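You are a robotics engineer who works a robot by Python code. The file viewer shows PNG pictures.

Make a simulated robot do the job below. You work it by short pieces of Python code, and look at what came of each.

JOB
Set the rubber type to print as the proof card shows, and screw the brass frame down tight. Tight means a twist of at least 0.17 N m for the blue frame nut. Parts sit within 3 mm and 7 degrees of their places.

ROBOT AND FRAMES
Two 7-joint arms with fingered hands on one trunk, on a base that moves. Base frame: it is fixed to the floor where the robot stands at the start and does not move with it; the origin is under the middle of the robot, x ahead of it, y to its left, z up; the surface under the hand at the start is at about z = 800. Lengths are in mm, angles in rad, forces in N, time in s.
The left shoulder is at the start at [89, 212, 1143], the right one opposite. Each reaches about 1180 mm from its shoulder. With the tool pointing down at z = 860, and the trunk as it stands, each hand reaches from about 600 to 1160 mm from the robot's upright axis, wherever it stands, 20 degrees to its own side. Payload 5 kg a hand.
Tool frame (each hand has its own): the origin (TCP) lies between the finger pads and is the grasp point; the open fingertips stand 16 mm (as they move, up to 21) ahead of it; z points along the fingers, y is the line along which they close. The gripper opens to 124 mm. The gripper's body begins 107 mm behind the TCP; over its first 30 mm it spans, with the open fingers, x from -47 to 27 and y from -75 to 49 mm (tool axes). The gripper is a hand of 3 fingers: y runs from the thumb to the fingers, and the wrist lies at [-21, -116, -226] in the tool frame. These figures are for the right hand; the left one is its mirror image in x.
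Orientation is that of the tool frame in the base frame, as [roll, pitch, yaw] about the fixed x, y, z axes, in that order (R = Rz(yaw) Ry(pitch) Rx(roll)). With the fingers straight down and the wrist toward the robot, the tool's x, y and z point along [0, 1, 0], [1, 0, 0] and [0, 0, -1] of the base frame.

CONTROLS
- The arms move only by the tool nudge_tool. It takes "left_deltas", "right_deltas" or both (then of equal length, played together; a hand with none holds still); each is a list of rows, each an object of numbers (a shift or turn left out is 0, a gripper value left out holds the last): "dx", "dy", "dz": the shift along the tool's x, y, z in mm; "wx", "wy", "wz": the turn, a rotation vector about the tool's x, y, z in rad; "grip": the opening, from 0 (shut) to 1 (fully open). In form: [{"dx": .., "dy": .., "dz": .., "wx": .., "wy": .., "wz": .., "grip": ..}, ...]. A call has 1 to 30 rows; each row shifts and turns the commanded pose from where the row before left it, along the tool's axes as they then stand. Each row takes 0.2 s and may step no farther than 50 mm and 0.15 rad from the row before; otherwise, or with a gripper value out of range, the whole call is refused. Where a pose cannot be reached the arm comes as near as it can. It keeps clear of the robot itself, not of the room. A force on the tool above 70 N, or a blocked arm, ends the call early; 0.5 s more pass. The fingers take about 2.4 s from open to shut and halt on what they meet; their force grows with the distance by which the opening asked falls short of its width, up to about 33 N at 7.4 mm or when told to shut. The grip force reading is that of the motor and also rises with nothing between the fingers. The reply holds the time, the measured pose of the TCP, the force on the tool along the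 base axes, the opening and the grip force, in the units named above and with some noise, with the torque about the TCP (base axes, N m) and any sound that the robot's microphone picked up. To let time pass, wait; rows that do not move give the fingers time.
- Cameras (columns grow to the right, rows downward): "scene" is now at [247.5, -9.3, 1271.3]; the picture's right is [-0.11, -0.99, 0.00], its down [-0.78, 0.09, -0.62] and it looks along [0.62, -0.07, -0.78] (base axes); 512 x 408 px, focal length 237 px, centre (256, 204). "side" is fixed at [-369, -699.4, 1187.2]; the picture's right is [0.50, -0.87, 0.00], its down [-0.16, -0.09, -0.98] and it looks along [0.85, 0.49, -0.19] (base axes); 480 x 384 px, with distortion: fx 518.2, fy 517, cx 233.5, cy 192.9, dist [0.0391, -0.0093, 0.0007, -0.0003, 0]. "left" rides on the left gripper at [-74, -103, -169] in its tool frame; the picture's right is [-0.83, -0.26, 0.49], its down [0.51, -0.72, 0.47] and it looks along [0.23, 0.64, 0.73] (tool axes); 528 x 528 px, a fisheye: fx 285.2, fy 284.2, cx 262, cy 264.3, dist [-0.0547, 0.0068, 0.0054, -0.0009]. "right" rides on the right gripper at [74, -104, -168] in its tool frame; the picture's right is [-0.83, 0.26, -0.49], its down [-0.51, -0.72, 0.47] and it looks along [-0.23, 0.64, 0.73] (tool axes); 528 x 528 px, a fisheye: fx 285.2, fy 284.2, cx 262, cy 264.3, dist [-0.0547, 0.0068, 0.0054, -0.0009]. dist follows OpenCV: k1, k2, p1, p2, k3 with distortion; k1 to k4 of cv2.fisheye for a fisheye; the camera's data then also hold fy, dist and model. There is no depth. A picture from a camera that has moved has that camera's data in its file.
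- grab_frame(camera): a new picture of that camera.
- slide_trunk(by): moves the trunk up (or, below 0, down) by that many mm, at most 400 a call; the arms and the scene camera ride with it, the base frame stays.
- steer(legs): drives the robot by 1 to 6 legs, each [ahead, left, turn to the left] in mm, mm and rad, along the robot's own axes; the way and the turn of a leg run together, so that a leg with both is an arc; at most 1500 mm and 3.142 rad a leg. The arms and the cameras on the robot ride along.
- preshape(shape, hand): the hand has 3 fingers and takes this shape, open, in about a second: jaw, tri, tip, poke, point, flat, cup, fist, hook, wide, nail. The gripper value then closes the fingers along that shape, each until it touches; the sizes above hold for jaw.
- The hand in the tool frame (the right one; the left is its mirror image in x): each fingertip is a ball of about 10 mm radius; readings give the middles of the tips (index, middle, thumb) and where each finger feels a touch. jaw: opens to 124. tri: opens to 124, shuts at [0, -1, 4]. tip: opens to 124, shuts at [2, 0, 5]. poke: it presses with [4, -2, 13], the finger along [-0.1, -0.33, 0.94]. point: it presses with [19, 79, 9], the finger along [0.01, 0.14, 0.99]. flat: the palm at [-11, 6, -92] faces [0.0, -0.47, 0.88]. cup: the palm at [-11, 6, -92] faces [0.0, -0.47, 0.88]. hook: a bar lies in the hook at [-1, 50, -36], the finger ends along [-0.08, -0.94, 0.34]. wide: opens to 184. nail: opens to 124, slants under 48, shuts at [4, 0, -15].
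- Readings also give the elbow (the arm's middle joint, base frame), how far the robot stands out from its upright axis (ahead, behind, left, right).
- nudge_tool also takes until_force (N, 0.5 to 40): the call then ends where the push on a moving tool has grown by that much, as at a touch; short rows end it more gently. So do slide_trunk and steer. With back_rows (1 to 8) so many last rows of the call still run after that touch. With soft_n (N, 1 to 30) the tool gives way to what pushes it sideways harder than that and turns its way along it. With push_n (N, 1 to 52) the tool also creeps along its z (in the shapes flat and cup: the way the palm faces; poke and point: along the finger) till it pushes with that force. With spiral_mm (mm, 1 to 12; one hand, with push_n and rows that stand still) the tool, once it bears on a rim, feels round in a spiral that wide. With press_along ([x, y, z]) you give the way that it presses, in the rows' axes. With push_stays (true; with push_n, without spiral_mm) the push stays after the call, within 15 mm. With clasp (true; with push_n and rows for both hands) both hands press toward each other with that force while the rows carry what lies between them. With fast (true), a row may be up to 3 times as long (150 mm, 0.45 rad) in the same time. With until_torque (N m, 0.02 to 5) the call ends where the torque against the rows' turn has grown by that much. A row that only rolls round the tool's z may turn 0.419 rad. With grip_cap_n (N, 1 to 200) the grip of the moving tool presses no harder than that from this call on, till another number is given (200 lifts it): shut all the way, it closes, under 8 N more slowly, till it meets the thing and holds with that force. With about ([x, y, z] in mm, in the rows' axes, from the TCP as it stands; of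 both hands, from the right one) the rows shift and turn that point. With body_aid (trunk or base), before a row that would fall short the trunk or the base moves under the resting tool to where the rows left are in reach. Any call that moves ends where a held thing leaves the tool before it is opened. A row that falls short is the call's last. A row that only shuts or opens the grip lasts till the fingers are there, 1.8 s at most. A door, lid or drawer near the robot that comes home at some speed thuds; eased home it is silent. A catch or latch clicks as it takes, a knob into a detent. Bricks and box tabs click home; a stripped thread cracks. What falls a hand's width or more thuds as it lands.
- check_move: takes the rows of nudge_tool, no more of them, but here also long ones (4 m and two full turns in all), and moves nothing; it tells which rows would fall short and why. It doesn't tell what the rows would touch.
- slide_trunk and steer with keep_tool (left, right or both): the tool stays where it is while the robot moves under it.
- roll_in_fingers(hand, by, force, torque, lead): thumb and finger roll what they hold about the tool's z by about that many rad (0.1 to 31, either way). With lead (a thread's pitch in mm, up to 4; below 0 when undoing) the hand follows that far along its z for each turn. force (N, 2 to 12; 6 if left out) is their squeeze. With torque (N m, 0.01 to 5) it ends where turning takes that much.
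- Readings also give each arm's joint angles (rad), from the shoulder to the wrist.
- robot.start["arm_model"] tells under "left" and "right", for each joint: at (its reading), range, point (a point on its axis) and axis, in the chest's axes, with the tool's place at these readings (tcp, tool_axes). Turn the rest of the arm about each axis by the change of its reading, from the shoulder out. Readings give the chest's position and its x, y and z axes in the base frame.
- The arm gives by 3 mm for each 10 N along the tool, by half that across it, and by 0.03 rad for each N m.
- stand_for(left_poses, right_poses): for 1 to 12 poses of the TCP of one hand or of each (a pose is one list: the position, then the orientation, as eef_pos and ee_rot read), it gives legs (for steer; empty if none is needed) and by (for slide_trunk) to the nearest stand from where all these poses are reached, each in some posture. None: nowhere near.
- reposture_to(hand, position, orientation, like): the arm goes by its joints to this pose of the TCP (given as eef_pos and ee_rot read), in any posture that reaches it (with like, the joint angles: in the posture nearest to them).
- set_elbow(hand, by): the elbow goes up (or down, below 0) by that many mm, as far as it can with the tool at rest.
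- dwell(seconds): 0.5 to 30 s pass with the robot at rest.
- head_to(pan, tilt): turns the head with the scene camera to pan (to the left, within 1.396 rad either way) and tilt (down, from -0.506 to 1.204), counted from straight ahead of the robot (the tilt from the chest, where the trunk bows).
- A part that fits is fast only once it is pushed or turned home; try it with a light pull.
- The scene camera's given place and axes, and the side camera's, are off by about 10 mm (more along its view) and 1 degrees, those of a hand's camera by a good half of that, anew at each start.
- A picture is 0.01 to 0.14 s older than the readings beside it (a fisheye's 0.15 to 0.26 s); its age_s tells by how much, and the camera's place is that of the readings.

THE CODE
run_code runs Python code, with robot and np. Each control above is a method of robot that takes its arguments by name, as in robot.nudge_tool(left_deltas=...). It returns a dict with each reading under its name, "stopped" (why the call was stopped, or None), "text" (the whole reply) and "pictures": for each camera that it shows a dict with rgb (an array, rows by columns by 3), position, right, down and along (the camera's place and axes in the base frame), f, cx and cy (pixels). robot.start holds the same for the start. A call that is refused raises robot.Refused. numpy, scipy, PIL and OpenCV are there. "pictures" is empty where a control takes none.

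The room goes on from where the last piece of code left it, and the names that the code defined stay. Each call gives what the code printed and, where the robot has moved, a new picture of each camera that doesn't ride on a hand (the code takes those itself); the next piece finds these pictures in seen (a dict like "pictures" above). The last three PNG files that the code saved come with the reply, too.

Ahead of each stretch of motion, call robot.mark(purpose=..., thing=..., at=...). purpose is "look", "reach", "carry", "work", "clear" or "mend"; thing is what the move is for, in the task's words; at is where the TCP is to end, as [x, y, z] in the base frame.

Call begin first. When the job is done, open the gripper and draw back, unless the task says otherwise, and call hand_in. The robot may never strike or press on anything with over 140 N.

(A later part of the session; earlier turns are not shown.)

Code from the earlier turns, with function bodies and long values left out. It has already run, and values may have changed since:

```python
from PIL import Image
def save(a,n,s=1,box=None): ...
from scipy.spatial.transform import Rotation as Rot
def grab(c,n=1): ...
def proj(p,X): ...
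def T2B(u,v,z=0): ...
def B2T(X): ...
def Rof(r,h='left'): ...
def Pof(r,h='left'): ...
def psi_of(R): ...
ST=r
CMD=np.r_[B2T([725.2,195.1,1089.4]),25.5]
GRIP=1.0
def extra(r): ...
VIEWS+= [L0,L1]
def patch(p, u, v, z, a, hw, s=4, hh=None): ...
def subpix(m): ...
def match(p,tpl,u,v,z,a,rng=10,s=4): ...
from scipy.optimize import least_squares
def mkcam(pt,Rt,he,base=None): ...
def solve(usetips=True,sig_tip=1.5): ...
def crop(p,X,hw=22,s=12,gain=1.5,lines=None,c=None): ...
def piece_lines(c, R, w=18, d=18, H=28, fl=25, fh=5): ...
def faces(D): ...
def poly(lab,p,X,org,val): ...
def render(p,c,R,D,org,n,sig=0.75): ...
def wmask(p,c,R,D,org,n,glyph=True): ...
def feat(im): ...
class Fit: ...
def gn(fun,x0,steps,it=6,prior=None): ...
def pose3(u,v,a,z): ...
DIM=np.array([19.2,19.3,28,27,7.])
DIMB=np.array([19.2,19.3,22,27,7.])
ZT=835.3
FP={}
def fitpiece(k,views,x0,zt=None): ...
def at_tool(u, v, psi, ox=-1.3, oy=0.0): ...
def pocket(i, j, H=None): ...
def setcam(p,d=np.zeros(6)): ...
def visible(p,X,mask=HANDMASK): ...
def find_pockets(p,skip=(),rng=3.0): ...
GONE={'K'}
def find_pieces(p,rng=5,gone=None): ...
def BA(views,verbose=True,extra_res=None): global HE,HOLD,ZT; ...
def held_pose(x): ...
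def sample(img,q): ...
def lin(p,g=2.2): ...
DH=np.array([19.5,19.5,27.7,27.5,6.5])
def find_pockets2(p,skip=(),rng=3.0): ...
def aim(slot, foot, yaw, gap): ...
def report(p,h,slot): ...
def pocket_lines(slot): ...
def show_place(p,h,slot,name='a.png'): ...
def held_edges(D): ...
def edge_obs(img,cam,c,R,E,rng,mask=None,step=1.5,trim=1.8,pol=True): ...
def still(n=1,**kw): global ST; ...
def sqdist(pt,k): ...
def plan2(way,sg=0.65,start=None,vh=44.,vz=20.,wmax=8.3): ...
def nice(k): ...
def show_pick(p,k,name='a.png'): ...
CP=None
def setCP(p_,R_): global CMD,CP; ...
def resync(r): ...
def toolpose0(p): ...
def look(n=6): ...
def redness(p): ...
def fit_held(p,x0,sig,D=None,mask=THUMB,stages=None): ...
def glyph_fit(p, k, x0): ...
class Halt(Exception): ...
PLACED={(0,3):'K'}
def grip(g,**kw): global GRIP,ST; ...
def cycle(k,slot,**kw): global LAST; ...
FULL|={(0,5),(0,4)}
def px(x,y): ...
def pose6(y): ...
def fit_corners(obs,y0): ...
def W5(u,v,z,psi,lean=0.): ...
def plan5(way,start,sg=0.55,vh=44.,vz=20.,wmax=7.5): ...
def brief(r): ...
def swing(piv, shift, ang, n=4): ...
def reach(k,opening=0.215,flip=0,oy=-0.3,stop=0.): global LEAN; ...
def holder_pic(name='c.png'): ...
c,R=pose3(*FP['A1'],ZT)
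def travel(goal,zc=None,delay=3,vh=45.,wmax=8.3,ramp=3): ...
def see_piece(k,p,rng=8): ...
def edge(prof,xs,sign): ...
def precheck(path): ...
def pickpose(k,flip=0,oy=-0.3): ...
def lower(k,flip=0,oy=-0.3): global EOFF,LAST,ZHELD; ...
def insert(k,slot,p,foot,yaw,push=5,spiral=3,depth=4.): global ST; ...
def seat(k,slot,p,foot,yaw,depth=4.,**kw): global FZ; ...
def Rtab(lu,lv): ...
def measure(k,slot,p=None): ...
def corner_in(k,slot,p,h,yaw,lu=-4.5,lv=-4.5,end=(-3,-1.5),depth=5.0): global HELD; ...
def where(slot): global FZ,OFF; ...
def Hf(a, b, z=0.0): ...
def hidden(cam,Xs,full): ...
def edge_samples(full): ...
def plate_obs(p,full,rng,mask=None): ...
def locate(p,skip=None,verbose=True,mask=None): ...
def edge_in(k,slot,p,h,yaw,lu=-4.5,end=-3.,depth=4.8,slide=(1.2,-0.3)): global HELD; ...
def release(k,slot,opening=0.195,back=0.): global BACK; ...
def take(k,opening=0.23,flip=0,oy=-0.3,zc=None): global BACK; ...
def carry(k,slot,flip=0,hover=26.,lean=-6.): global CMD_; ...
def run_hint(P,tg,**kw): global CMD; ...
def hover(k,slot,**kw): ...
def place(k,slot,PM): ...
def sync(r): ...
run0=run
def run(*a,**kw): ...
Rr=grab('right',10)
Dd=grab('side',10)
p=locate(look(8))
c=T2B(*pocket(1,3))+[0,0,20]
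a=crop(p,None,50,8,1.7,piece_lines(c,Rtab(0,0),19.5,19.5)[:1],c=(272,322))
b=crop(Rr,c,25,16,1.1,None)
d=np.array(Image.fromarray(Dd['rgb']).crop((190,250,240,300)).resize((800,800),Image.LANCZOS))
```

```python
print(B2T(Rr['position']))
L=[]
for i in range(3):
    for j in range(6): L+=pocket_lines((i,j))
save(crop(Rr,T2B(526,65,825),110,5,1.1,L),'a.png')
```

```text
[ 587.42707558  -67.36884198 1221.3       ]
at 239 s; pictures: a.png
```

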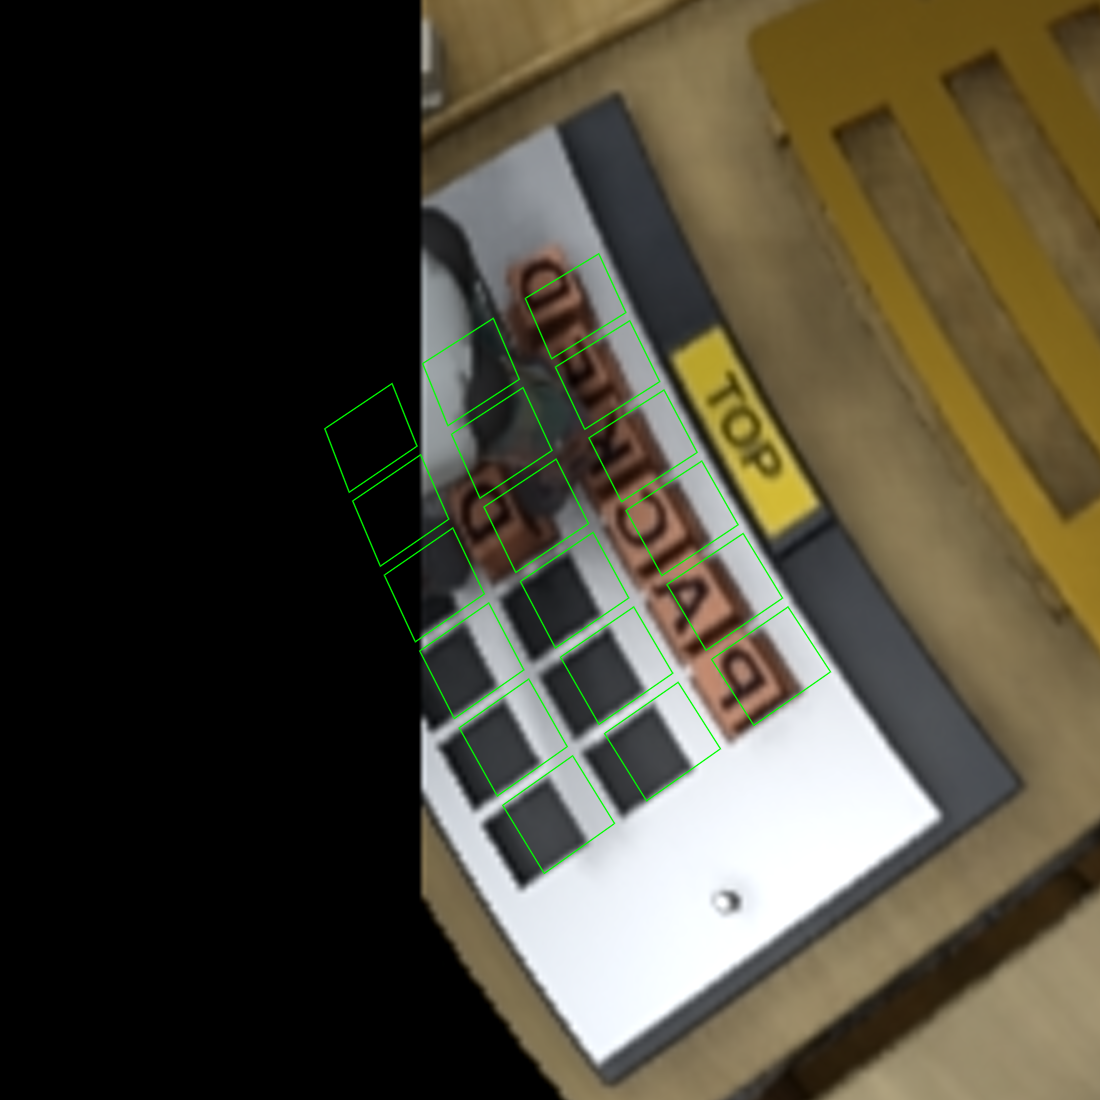

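```python
def movecam(p0,d):
    q=dict(p0); Rm=Rot.from_rotvec(d[3:]).as_matrix()
    q['position']=np.array(p0['position'])+d[:3]
    for k in('right','down','along'): q[k]=Rm@np.array(p0[k])
    return q
def calib_other(p0,d0,rngs=(3,2,1.2),verbose=True):
    d=np.array(d0,float); M=np.zeros((528,528),np.uint8)
    for rng in rngs:
        q=movecam(p0,d); X,Q,N,tags,off=plate_obs(q,FULL,rng,M)
        def res(d):
            e=((proj(movecam(p0,d),X)-Q)*N).sum(1)/0.3
            return np.r_[d[:3]/5,d[3:]/0.012,np.sign(e)*1.5*np.sqrt(np.log1p((e/1.5)**2))]
        s=least_squares(res,d,x_scale=[1,1,1,.003,.003,.003]); d=s.x
        if verbose: print(len(X),d.round(4),np.median(np.abs(s.fun[6:])).round(2))
    return movecam(p0,d),d
X0=np.array([T2B(*pocket(1,0)),T2B(*pocket(2,0)),T2B(*pocket(1,2))]); Q0=proj(Rr,X0)+np.array([-4.8,3.9])
s=least_squares(lambda d:np.r_[d[:3]/5,d[3:]/0.012,(proj(movecam(Rr,d),X0)-Q0).ravel()/0.3],np.zeros(6),x_scale=[1,1,1,.003,.003,.003])
RC,DR=calib_other(Rr,s.x)
L=[]
for sl in FULL: L+=piece_lines(T2B(*pocket(*sl))+[0,0,20],Rtab(0,0),19.5,19.5)[:1]
for sl in [(1,2),(1,1),(2,2),(1,3),(0,5)]: L+=pocket_lines(sl)
save(np.hstack([crop(RC,T2B(548,100,835),40,11,1.3,None),crop(RC,T2B(548,100,835),40,11,1.3,L)]),'a.png')
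```

```text
103 [ 6.7823 -2.5592 -1.8343 -0.0017 -0.0067  0.0045] 0.12
104 [ 6.7215 -2.6145 -1.8499 -0.0016 -0.0068  0.0044] 0.14
104 [ 6.6941 -2.6213 -1.8404 -0.0016 -0.0069  0.0044] 0.12
at 239 s; pictures: a.png
```

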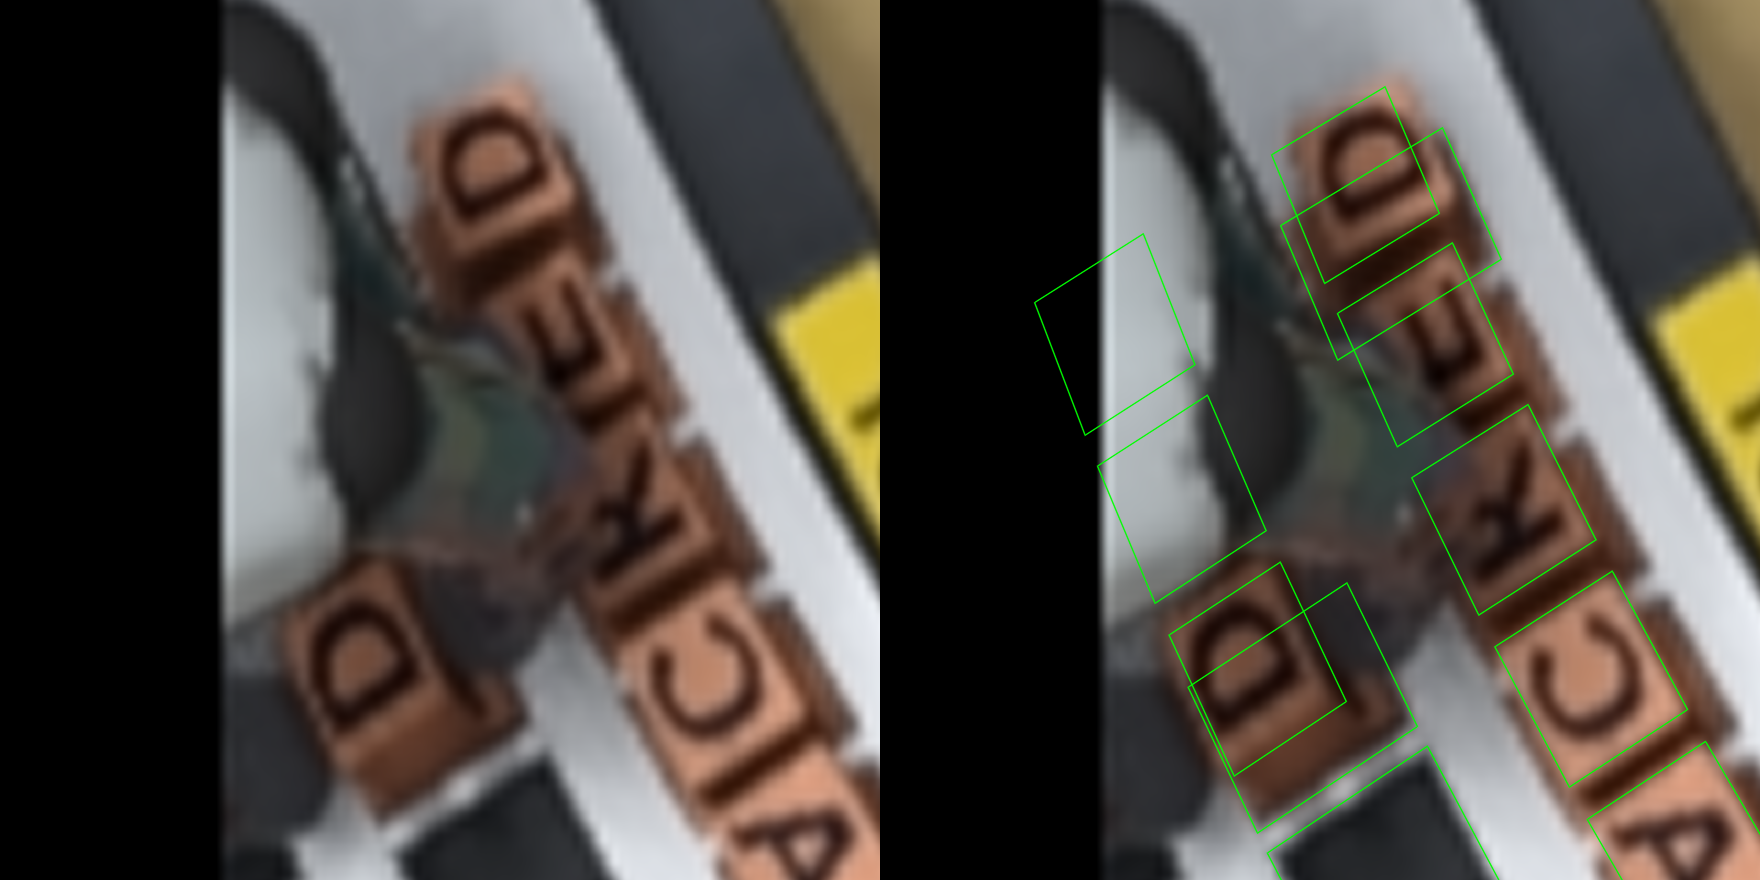

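```python
def thumb_to(u,v,zb,err):
    # commanded TCP that puts the thumb tip over (u,v) with its underside at zb
    th=np.array(ST['left_fingertips'][2]); return T2B(u,v,zb+14)-CP[1]@th-err
err=p['tool'][0]-CP[0]
pk=pocket(1,3); tg=thumb_to(pk[0]+0.5,pk[1]+0.5,846.5,err); P0,R0=CP
robot.mark(purpose='work',thing='rubber type D (press home)',at=list(tg-[0,0,7]))
d=tg-P0; f=T2B(0.5,0,0)
path=[CP]+[(P0+f*(1-s)+np.r_[d[:2]*s,z],R0) for s,z in ((0,3),(0,10),(0,17),(0.15,d[2]+0.5),(0.55,d[2]+2),(0.9,d[2]+1.5),(1,d[2]))]
r=run(path)
if not r['stopped']:
    r=still(2,push_n=7); print(brief(r),r.get('left_touch'),r['left_fingertips'][::2],r['stopped']); 
    q=locate(look(4)); pt,Rt=q['tool']; print('thumb centre',B2T(pt+Rt@np.array(r['left_fingertips'][2])),pk)
def rpic(X,hw=40,s=11,name='a.png',extra=()):
    R_=movecam(grab('right',8),DR); L=list(extra)
    for sl in FULL: L+=piece_lines(T2B(*pocket(*sl))+[0,0,14 if PLACED[sl][0]=='b' else 20],Rtab(0,0),19.5,19.5)[:1]
    save(np.hstack([crop(R_,X,hw,s,1.3,None),crop(R_,X,hw,s,1.3,L)]),name); return R_
def spic(box=(190,250,240,300),name='b.png',size=800):
    Dd=grab('side',10); h=int(size*(box[3]-box[1])/(box[2]-box[0])); d=np.array(Image.fromarray(Dd['rgb']).crop(box).resize((size,h),Image.LANCZOS)); save(np.clip(d*1.5,0,255).astype(np.uint8),name)
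print(PLACED); rpic(T2B(548,100,835)); spic()
```

```text
t 240.5 meas [547.2  76.6 866. ] psi 2.7 tilt [4.9 2.2] | cmd [546.9  78.5 865.    2.6] | F [-0.3 -0.3  0.2] gap 25.1 gf 0.1 elbow [ 286.  480. 1239.] stop  {}
t 241.2 meas [547.8  77.6 860.4] psi 2.6 tilt [5.  2.2] | cmd [546.9  78.5 865.    2.6] | F [-0.3  0.5  0.1] gap 25.1 gf 0.0 elbow [ 286.  478. 1234.] stop  None [[-1.5, 22.2, 5.4], [0.2, -21.8, 2.9]] None
located by 205 edge points 0 pieces: true-cmd [-1.54 -0.43 -3.06  0.05] meas-cmd [ 0.9 -1.  -4.6] q 0.17
thumb centre [523.88148873  77.40875569 857.04666934] [526.04285659  77.58498517 819.9812728 ]
{(0, 3): 'K', (0, 5): 'D1', (0, 4): 'E1', (0, 0): 'P', (0, 2): 'C1', (0, 1): 'A1', (1, 5): 'C2', (1, 4): 'E2', (1, 3): 'D2'}
at 241 s; pictures: scene, side, a.png, b.png
```

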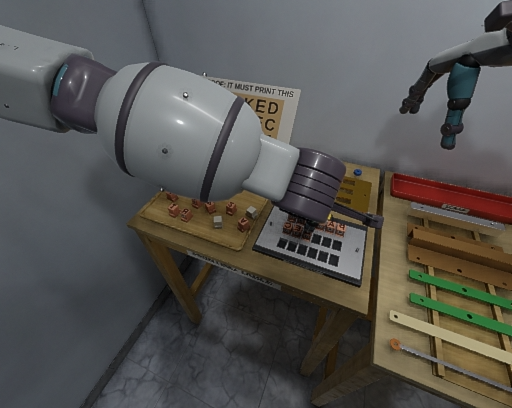

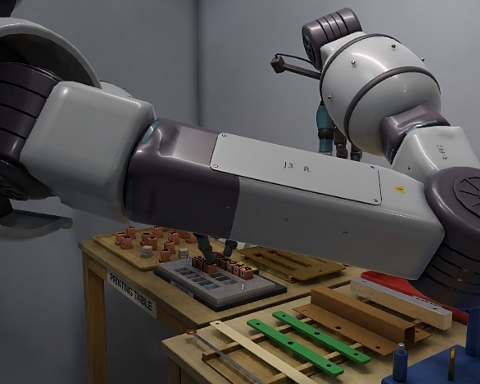

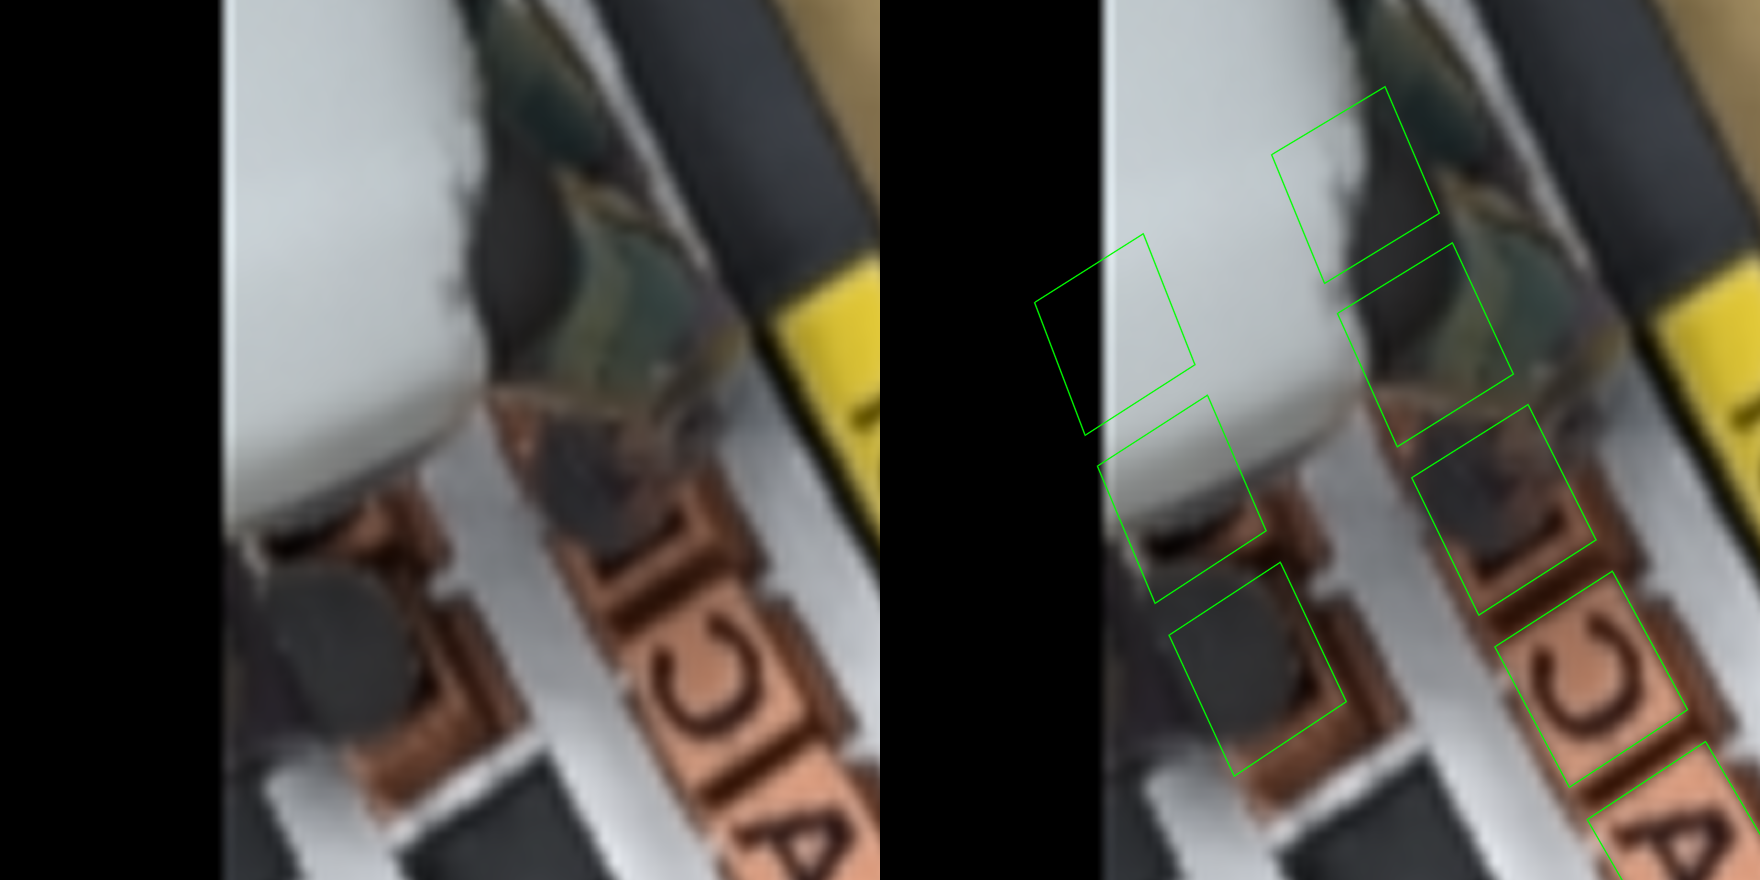

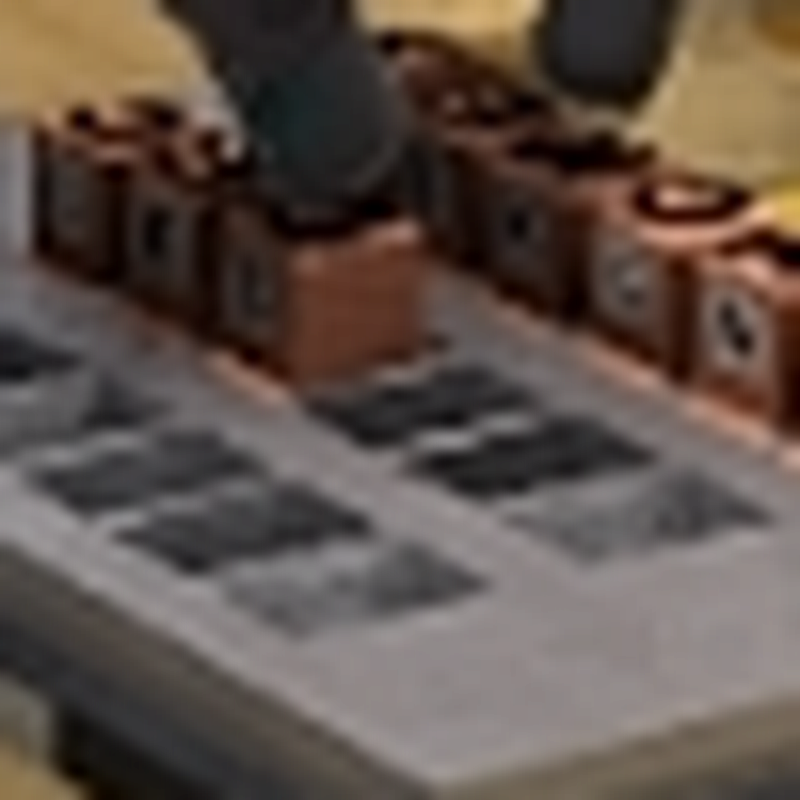

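```python
resync(r); err=q['tool'][0]-CP[0]; print(B2T(err))
pk=pocket(0,5); tg=thumb_to(pk[0]+0.5,pk[1]-0.3,847.5,err); P0,R0=CP
robot.mark(purpose='work',thing='rubber type D of line 1 (press home)',at=list(tg-[0,0,9]))
d=tg-P0
path=[CP]+[(P0+np.r_[d[:2]*s,z],R0) for s,z in ((0.03,4),(0.2,8),(0.5,9),(0.8,8.5),(0.97,d[2]+1.5),(1,d[2]))]
r=run(path)
q=locate(look(4)); pt,Rt=q['tool']; tc=B2T(pt+Rt@np.array(r['left_fingertips'][2])); print('thumb centre',tc,pk)
save(crop(q,T2B(*pk)+[0,0,20],40,11,1.6,piece_lines(T2B(*pk)+[0,0,20],Rtab(0,0),19.5,19.5)[:1]+pocket_lines((0,5))),'c.png'); spic((185,240,235,290))
```

```text
[-2.4448537   0.54294217  1.50935964]
t 242.9 meas [591.6 124.8 866.6] psi 2.6 tilt [5.  2.2] | cmd [592.7 125.1 864.8   2.6] | F [0.1 1.3 0.8] gap 25.7 gf 0.0 elbow [ 267.  500. 1234.] stop  {}
located by 195 edge points 1 pieces: true-cmd [-2.39  1.23  0.22  0.07] meas-cmd [-1.  -0.4  1.8] q 0.17
thumb centre [568.82336445 125.65944003 860.19502031] [568.26540626 125.28488707 819.9812728 ]
at 243 s; pictures: scene, side, c.png, b.png
```

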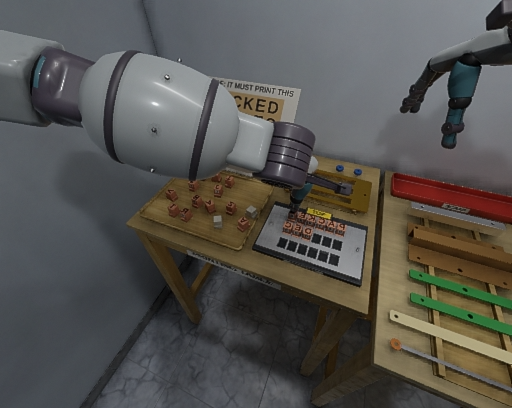

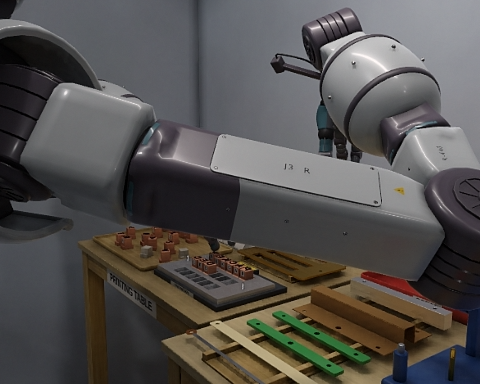

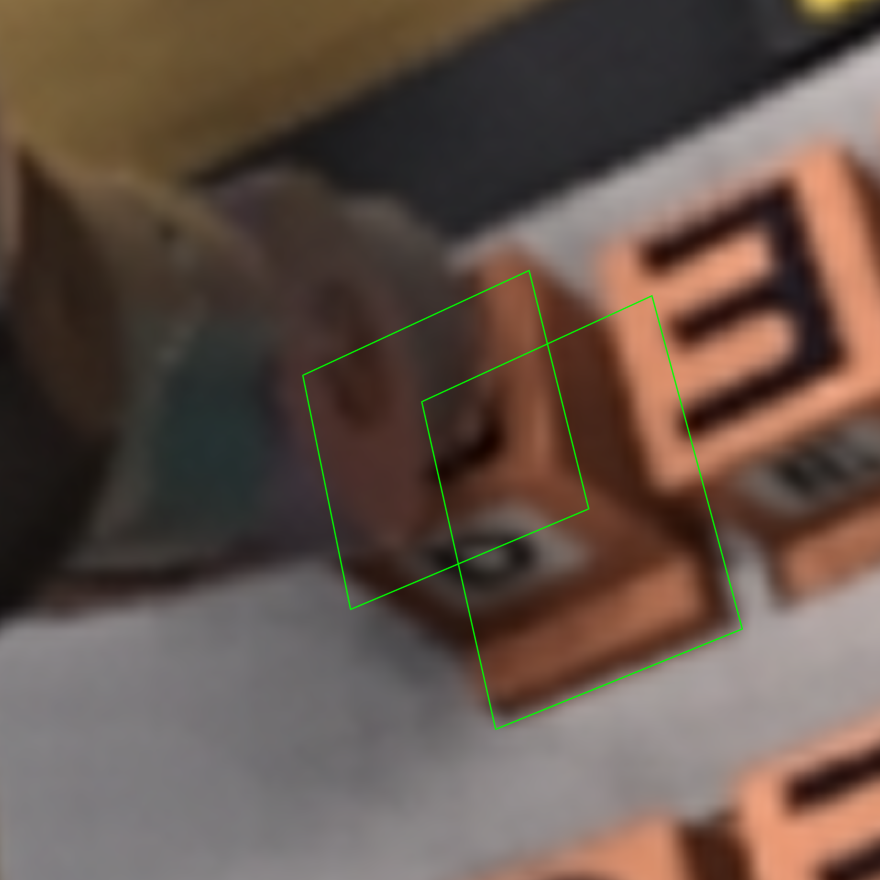

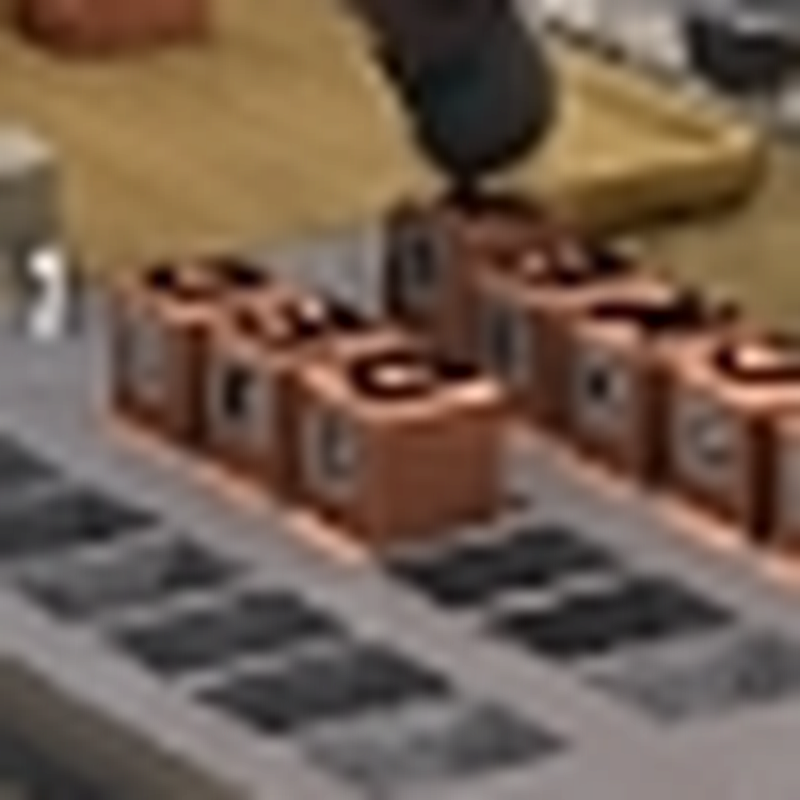

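```python
P0,R0=CP
path=[CP]+[(P0+T2B(du,dv,dz),R0) for du,dv,dz in ((-0.6,-0.3,-2.5),(-1.4,-0.6,-4.5),(-2.3,-0.9,-6.3),(-3,-1,-8),(-3.3,-1,-9.5),(-3.3,-1,-11))]
r=run(path,until_force=7)
q=locate(look(4)); pt,Rt=q['tool']; tc=B2T(pt+Rt@np.array(r['left_fingertips'][2])); print('thumb centre',tc,pk,r['left_fingertips'])
save(crop(q,T2B(*pk)+[0,0,20],40,11,1.6,piece_lines(T2B(*pk)+[0,0,20],Rtab(0,0),19.5,19.5)[:1]+pocket_lines((0,5))),'c.png'); spic((185,240,235,290))
```

```text
t 244.2 meas [590.3 125.2 861.3] psi 2.6 tilt [4.9 2. ] | cmd [591.3 124.4 860.9   2.6] | F [-0.7  0.2  4.5] gap 23.1 gf 0.0 elbow [ 269.  499. 1233.] stop stopped in row 4 (left hand): the force on the tool changed by as much as w {'left_touch': [None, None, [-4.5, -26.6, 17.2]]}
located by 195 edge points 1 pieces: true-cmd [-3.47  0.25 -1.    0.08] meas-cmd [-1.1  0.9  0.4] q 0.15
thumb centre [566.5320086  123.95113162 853.82005814] [568.26540626 125.28488707 819.9812728 ] [[-1.5, 22.2, 5.4], [13.0, -4.5, -56.9], [0.2, -21.8, 4.2]]
at 244 s; pictures: scene, side, c.png, b.png
```

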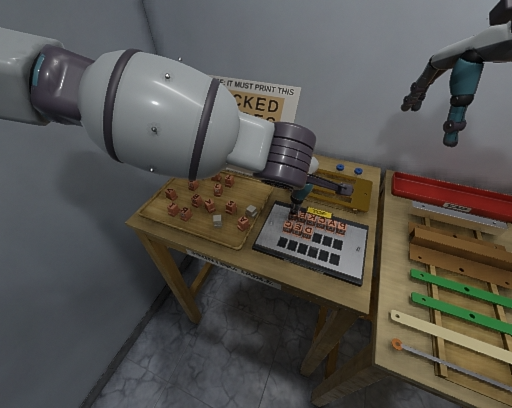

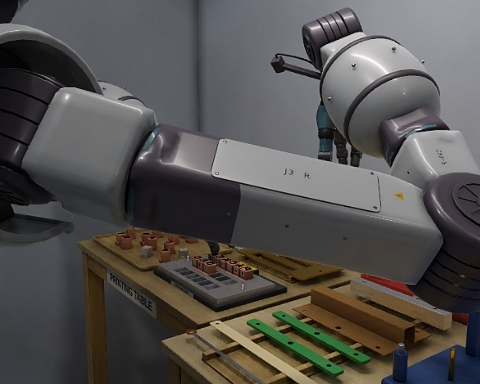

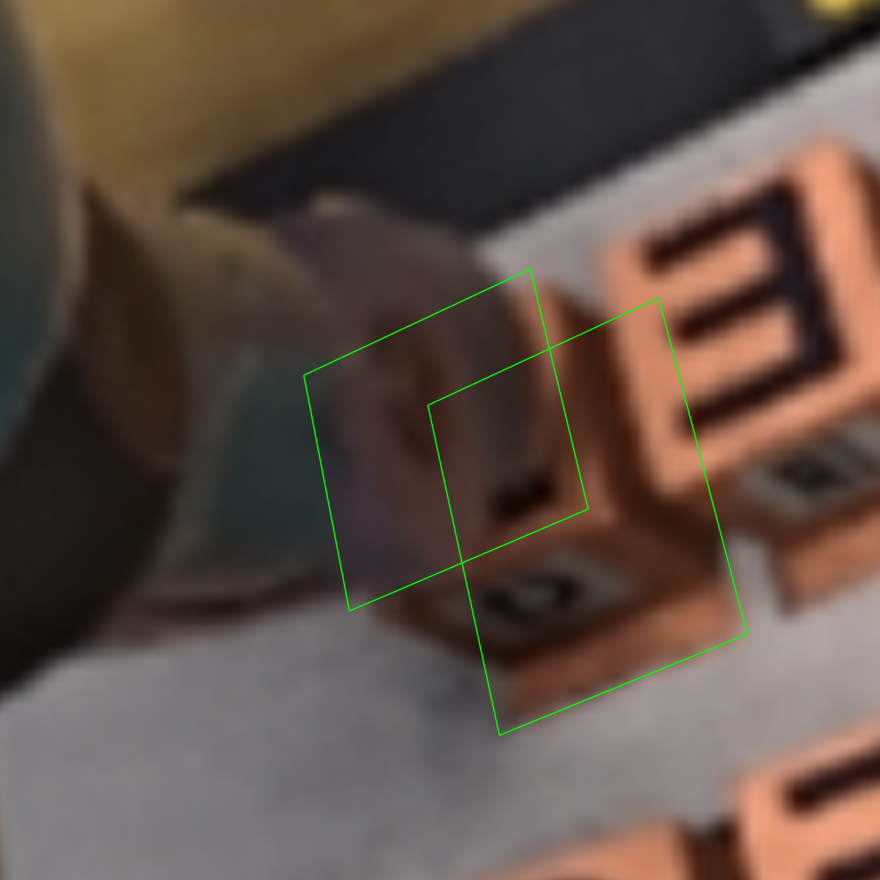

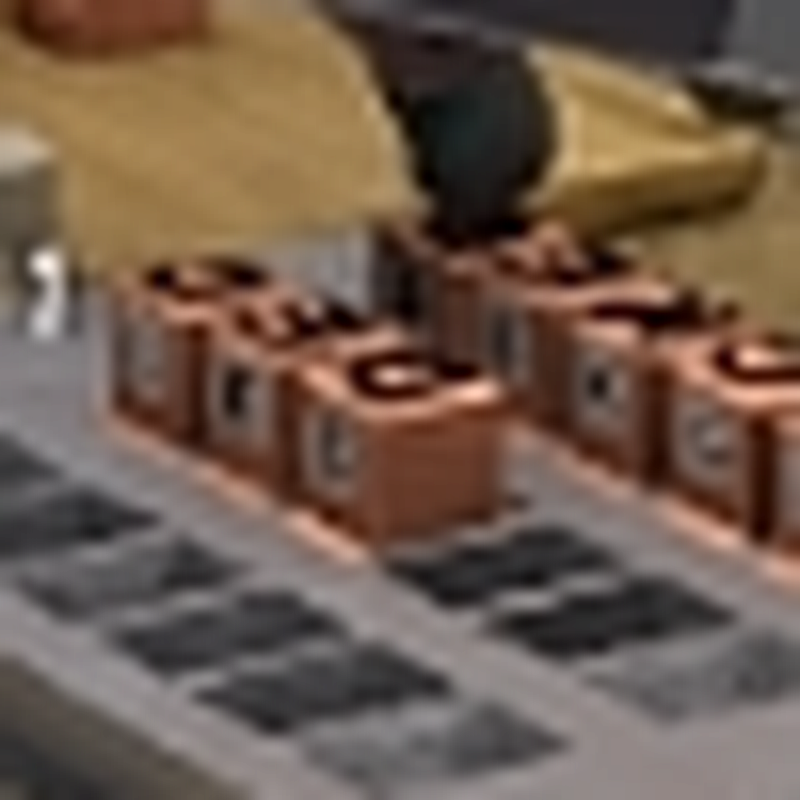

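```python
def pickpose(k,flip=0,oy=-0.3):
    u,v,a=FP[k]; psi=a+3.5+flip
    z=ZT+0.7-(6.2 if k[0]=='b' else 0)
    return np.r_[at_tool(u,v,psi,-1.5,oy),z,psi]
BACK=0.
take('b2')
p=VIEWS[-1]
save(crop(p,None,45,10,1.5,None,c=(268,322)),'a.png'); holder_pic()
```

```text
t 247.0 meas [489.5 302.2 857.1] psi 31.6 tilt [-0.1  0. ] | cmd [489.6 302.8 857.3  31.7] | F [ 0.2  0.1 -0.7] gap 27.8 gf 0.0 elbow [ 135.  598. 1229.] stop  {}
  joints [2.414, 0.719, -2.021, 2.243, 0.888, -1.314, 1.791] margin 0.27
  camera ok true-cmd [-2.7 -0.1  2.3]
t 249.3 meas [491.1 302.9 825. ] psi 31.6 tilt [-0.1 -0.1] | cmd [491.8 302.9 824.4  31.7] | F [-0.2  0.1  0.8] gap 20.8 gf 4.9 elbow [ 147.  596. 1207.] stop  {'left_touch': [[-1.9, 11.7, 7.4], None, [0.2, -10.6, 6.0]]}
  ZHELD -0.9
at 249 s; pictures: scene, side, d.png, a.png, c.png
```

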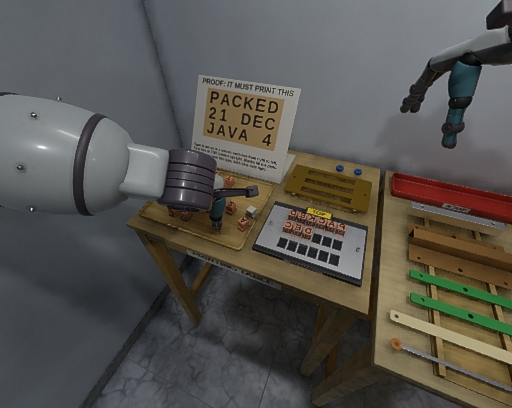

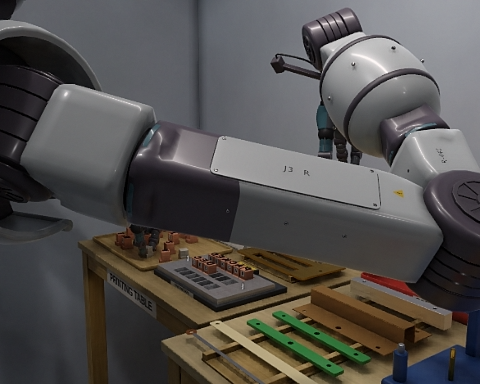

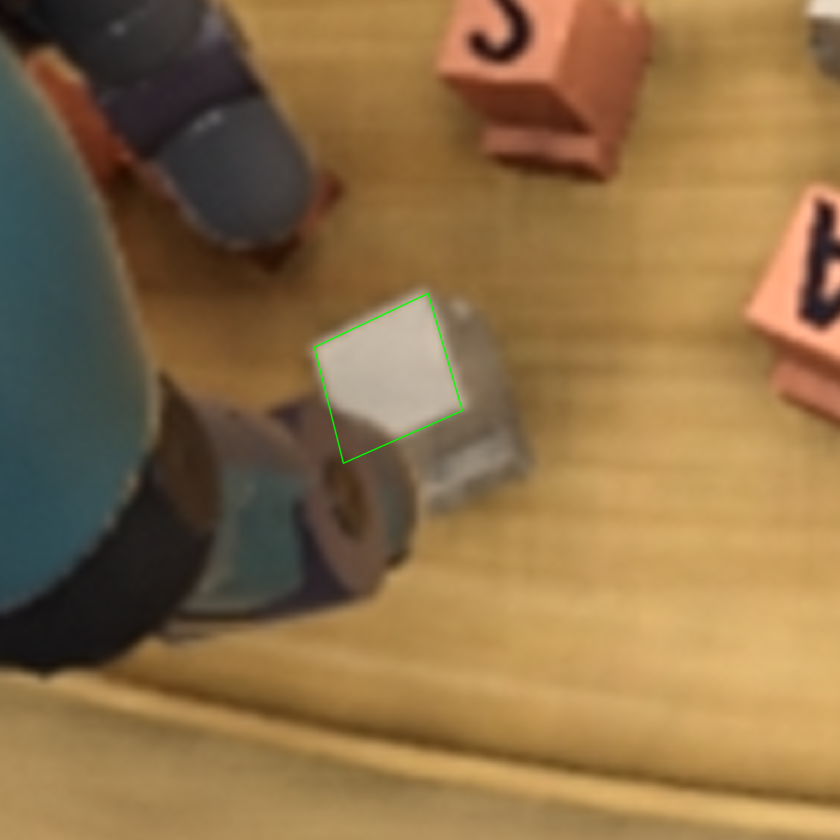

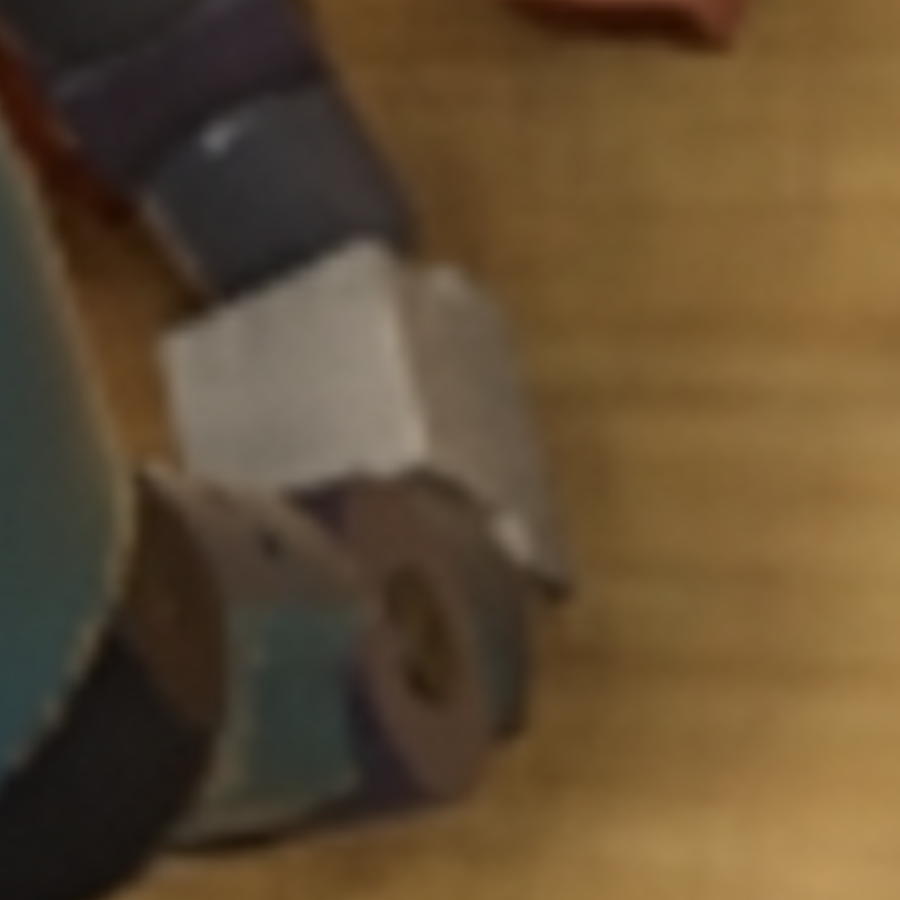

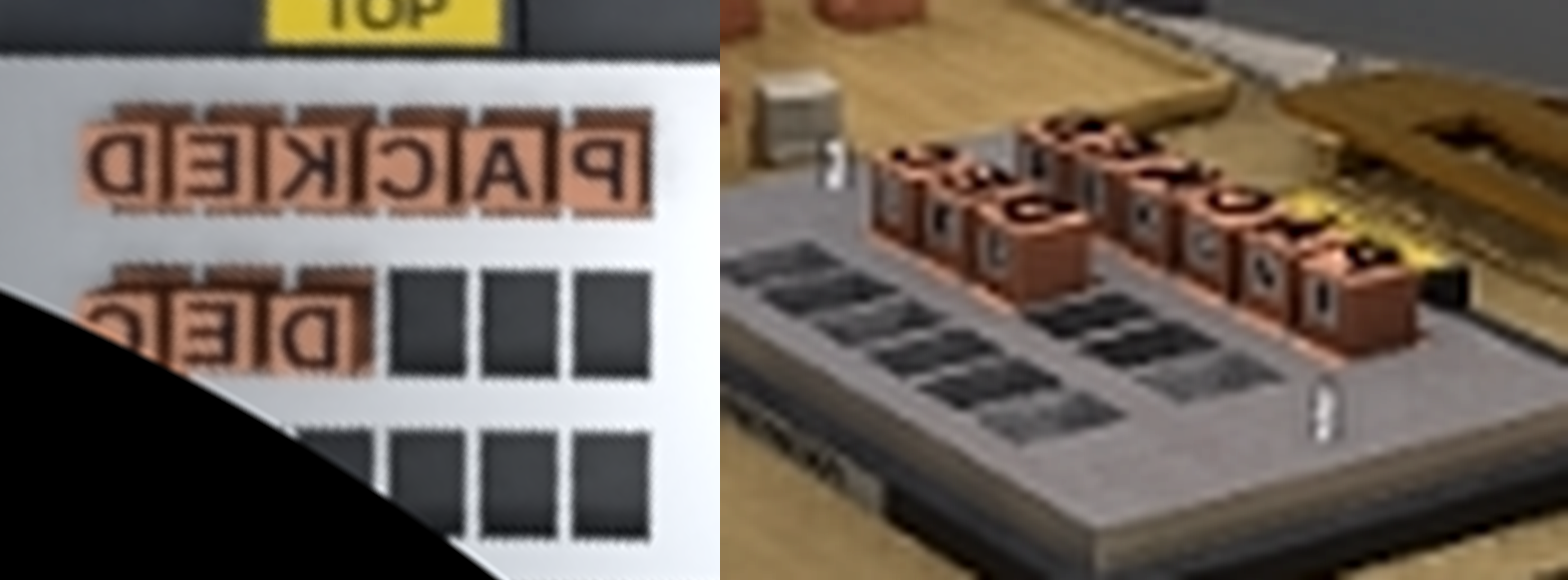

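```python
DHB=[19.6,19.6,21.9,27.6,6.8]
p=look(10); locate(p)
blue=(p['f32'][...,2:3]*1.0).astype(np.float32)
hb=fit_held(p,[-1.5,0.3,-0.9,0,0,3.5],np.array([2,1,0.7,1.5,1.5,2.5]),D=DHB,stages=[(blue,3.,True),(blue,1.5,True),(blue,1.,True)])
print(hb['x'].round(2),hb['foot'].round(2),hb['n'],hb['med'])
def show_held(p,h,D,slot=None,name='a.png',gain=1.7):
    pt,Rt=p['tool']; c,R=held_pose(h['x']); c=pt+Rt@c; R=Rt@R
    E=[[c+R@np.array(a),c+R@np.array(b)] for a,b,_ in held_edges(D)]
    a=crop(p,None,36,12,gain,None,c=(268,322)); b=crop(p,None,36,12,gain,E+(pocket_lines(slot) if slot else []),c=(268,322))
    save(np.hstack([a,b]),name)
show_held(p,hb,DHB,gain=2)
pt,Rt=p['tool']; c,R=held_pose(hb['x']); print(B2T(pt+Rt@c),FP['b2'],B2T((Rt@R)[:,2]))
```

```text
located by 60 edge points 2 pieces: true-cmd [-2.35 -0.39 -0.06 -0.06] meas-cmd [-0.7  0.1  0.6] q 0.29
Traceback (most recent call last):
  File "code84", line 4, in <module>
    hb=fit_held(p,[-1.5,0.3,-0.9,0,0,3.5],np.array([2,1,0.7,1.5,1.5,2.5]),D=DHB,stages=[(blue,3.,True),(blue,1.5,True),(blue,1.,True)])
  File "code36", line 16, in fit_held
    O=edge_obs(img,cam,*held_pose(x),E,rng,mask,pol=pol)
  File "code27", line 22, in edge_obs
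    pr=sample(img,q+ts[:,None,None]*nr+np.array([-.8,0,.8])[None,:,None]*t).mean(1)
       ~~~~~~^^^^^^^^^^^^^^^^^^^^^^^^^^^^^^^^^^^^^^^^^^^^^^^^^^^^^^^^^^^^^^
  File "code24", line 13, in sample
    q=q.astype(np.float32); return cv2.remap(img,q[...,0].reshape(q.shape[0],-1),q[...,1].reshape(q.shape[0],-1),cv2.INTER_CUBIC).reshape(q.shape[:-1]+(3,))
                                   ~~~~~~~~~~~~~~~~~~~~~~~~~~~~~~~~~~~~~~~~~~~~~~~~~~~~~~~~~~~~~~~~~~~~~~~~~~~~~~~~~~~~~~~~~~~~~~~~~~~~~~^^^^^^^^^^^^^^^^^^^
ValueError: cannot reshape array of size 99 into shape (33,3,3)
at 249 s; pictures: none, as the robot has not moved
```

```python
blue=np.repeat(p['f32'][...,2:3],3,2).astype(np.float32)
hb=fit_held(p,[-1.5,0.3,-0.9,0,0,3.5],np.array([2,1,0.7,1.5,1.5,2.5]),D=DHB,stages=[(blue,3.,True),(blue,1.5,True),(blue,1.,True)])
print(hb['x'].round(2),hb['foot'].round(2),hb['n'],hb['med'])
def show_held(p,h,D,slot=None,name='a.png',gain=1.7):
    pt,Rt=p['tool']; c,R=held_pose(h['x']); c=pt+Rt@c; R=Rt@R
    E=[[c+R@np.array(a),c+R@np.array(b)] for a,b,_ in held_edges(D)]
    a=crop(p,None,36,12,gain,None,c=(268,322)); b=crop(p,None,36,12,gain,E+(pocket_lines(slot) if slot else []),c=(268,322))
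    save(np.hstack([a,b]),name)
show_held(p,hb,DHB,gain=2)
pt,Rt=p['tool']; c,R=held_pose(hb['x']); print(B2T(pt+Rt@c),FP['b2'],B2T((Rt@R)[:,2]))
```

```text
[-1.49  0.43 -1.03  0.34 -0.71  4.43] [-1.75  0.29 20.87] 40 0.09023358703255555
[490.58244789 301.43444393 825.40183991] [490.14722662 301.35970907  28.22564795] [-0.00110367  0.01382104  0.99990388]
at 249 s; pictures: a.png
```

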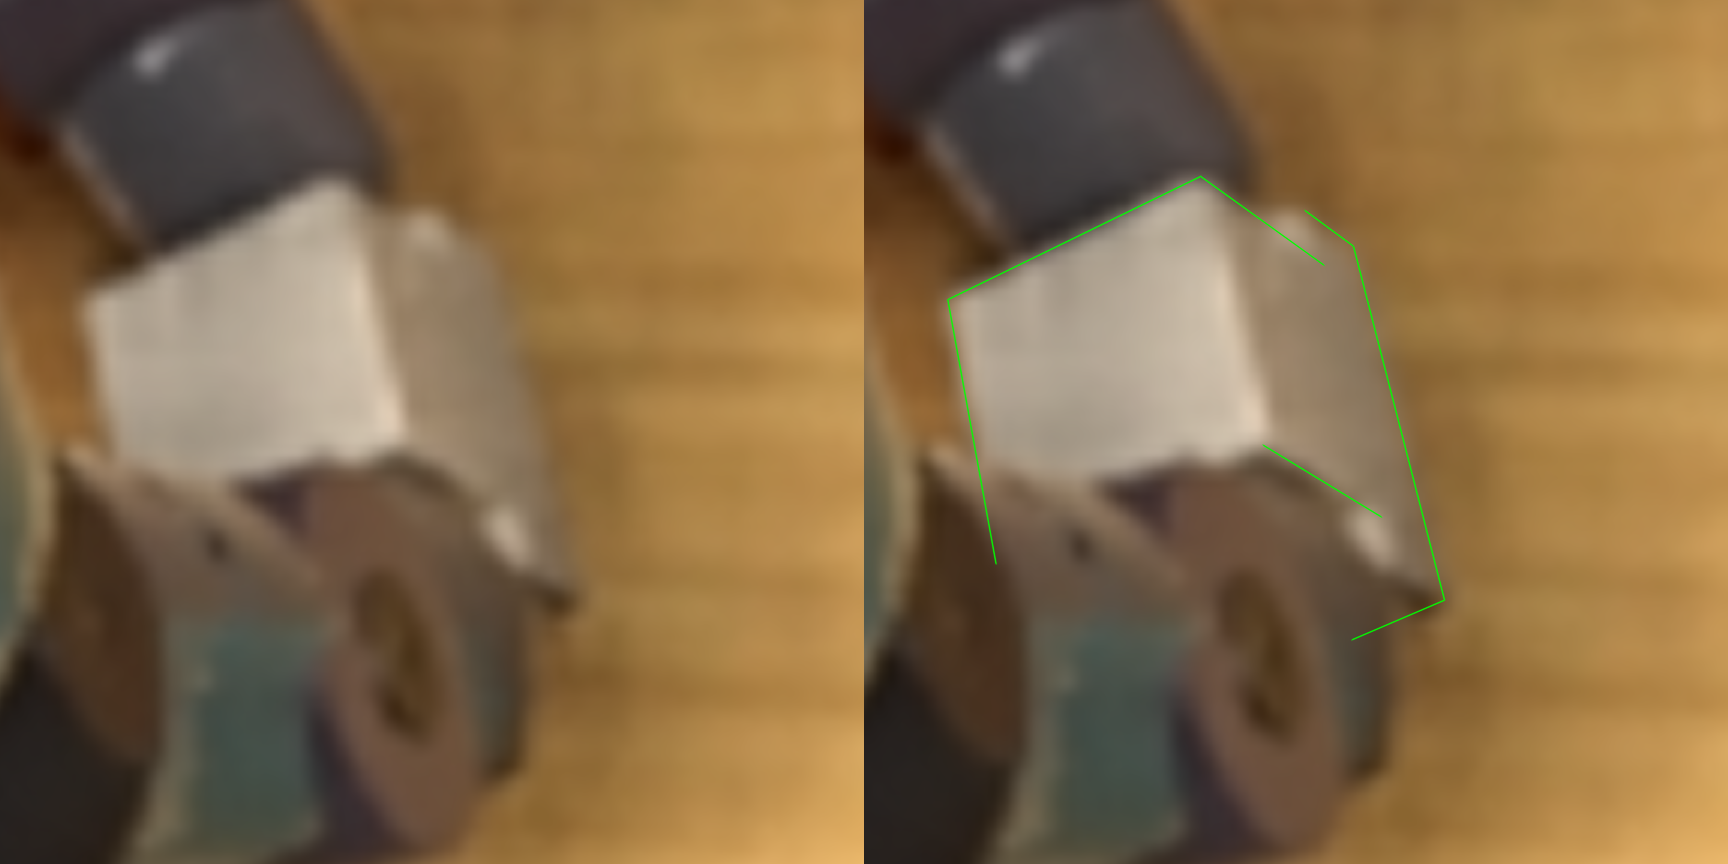

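```python
def measure_b(k,slot,x0,p=None):
    p=p or locate(look(10))
    h=fit_held(p,x0,np.array([1,0.7,0.4,1.5,2.5,1.5]),D=DHB,stages=[('lin',2.,False),('lin',1.2,False),('lin',0.8,False)])
    report(p,h,slot); show_held(p,h,DHB,slot); return p,h,h['x'][5]
r=carry('b2',(1,2),lean=-5.)
PM=measure_b('b2',(1,2),hb['x'])
```

```text
t 252.2 meas [524.2  53.9 865.9] psi 4.7 tilt [4.8 0.2] | cmd [524.9  55.6 866.8   4.5] | F [-0.6  0.3 -1. ] gap 16.0 gf 12.1 elbow [ 298.  472. 1233.] stop  [[-2.6, 10.6, 5.0], None, [-0.9, -9.9, 4.0]]
located by 190 edge points 0 pieces: true-cmd [-2.33 -0.73  1.4   0.28] meas-cmd [-0.7 -1.7 -0.9] q 0.21
held [-1.72  0.12 -0.93  2.23 -2.62  5.44] foot [-2.68 -0.78 20.93] med 0.18 | foot-pocket [-2.14 -1.47 27.27] yaw -0.4 lean [-2.8  2.6]
at 252 s; pictures: scene, side, a.png
```

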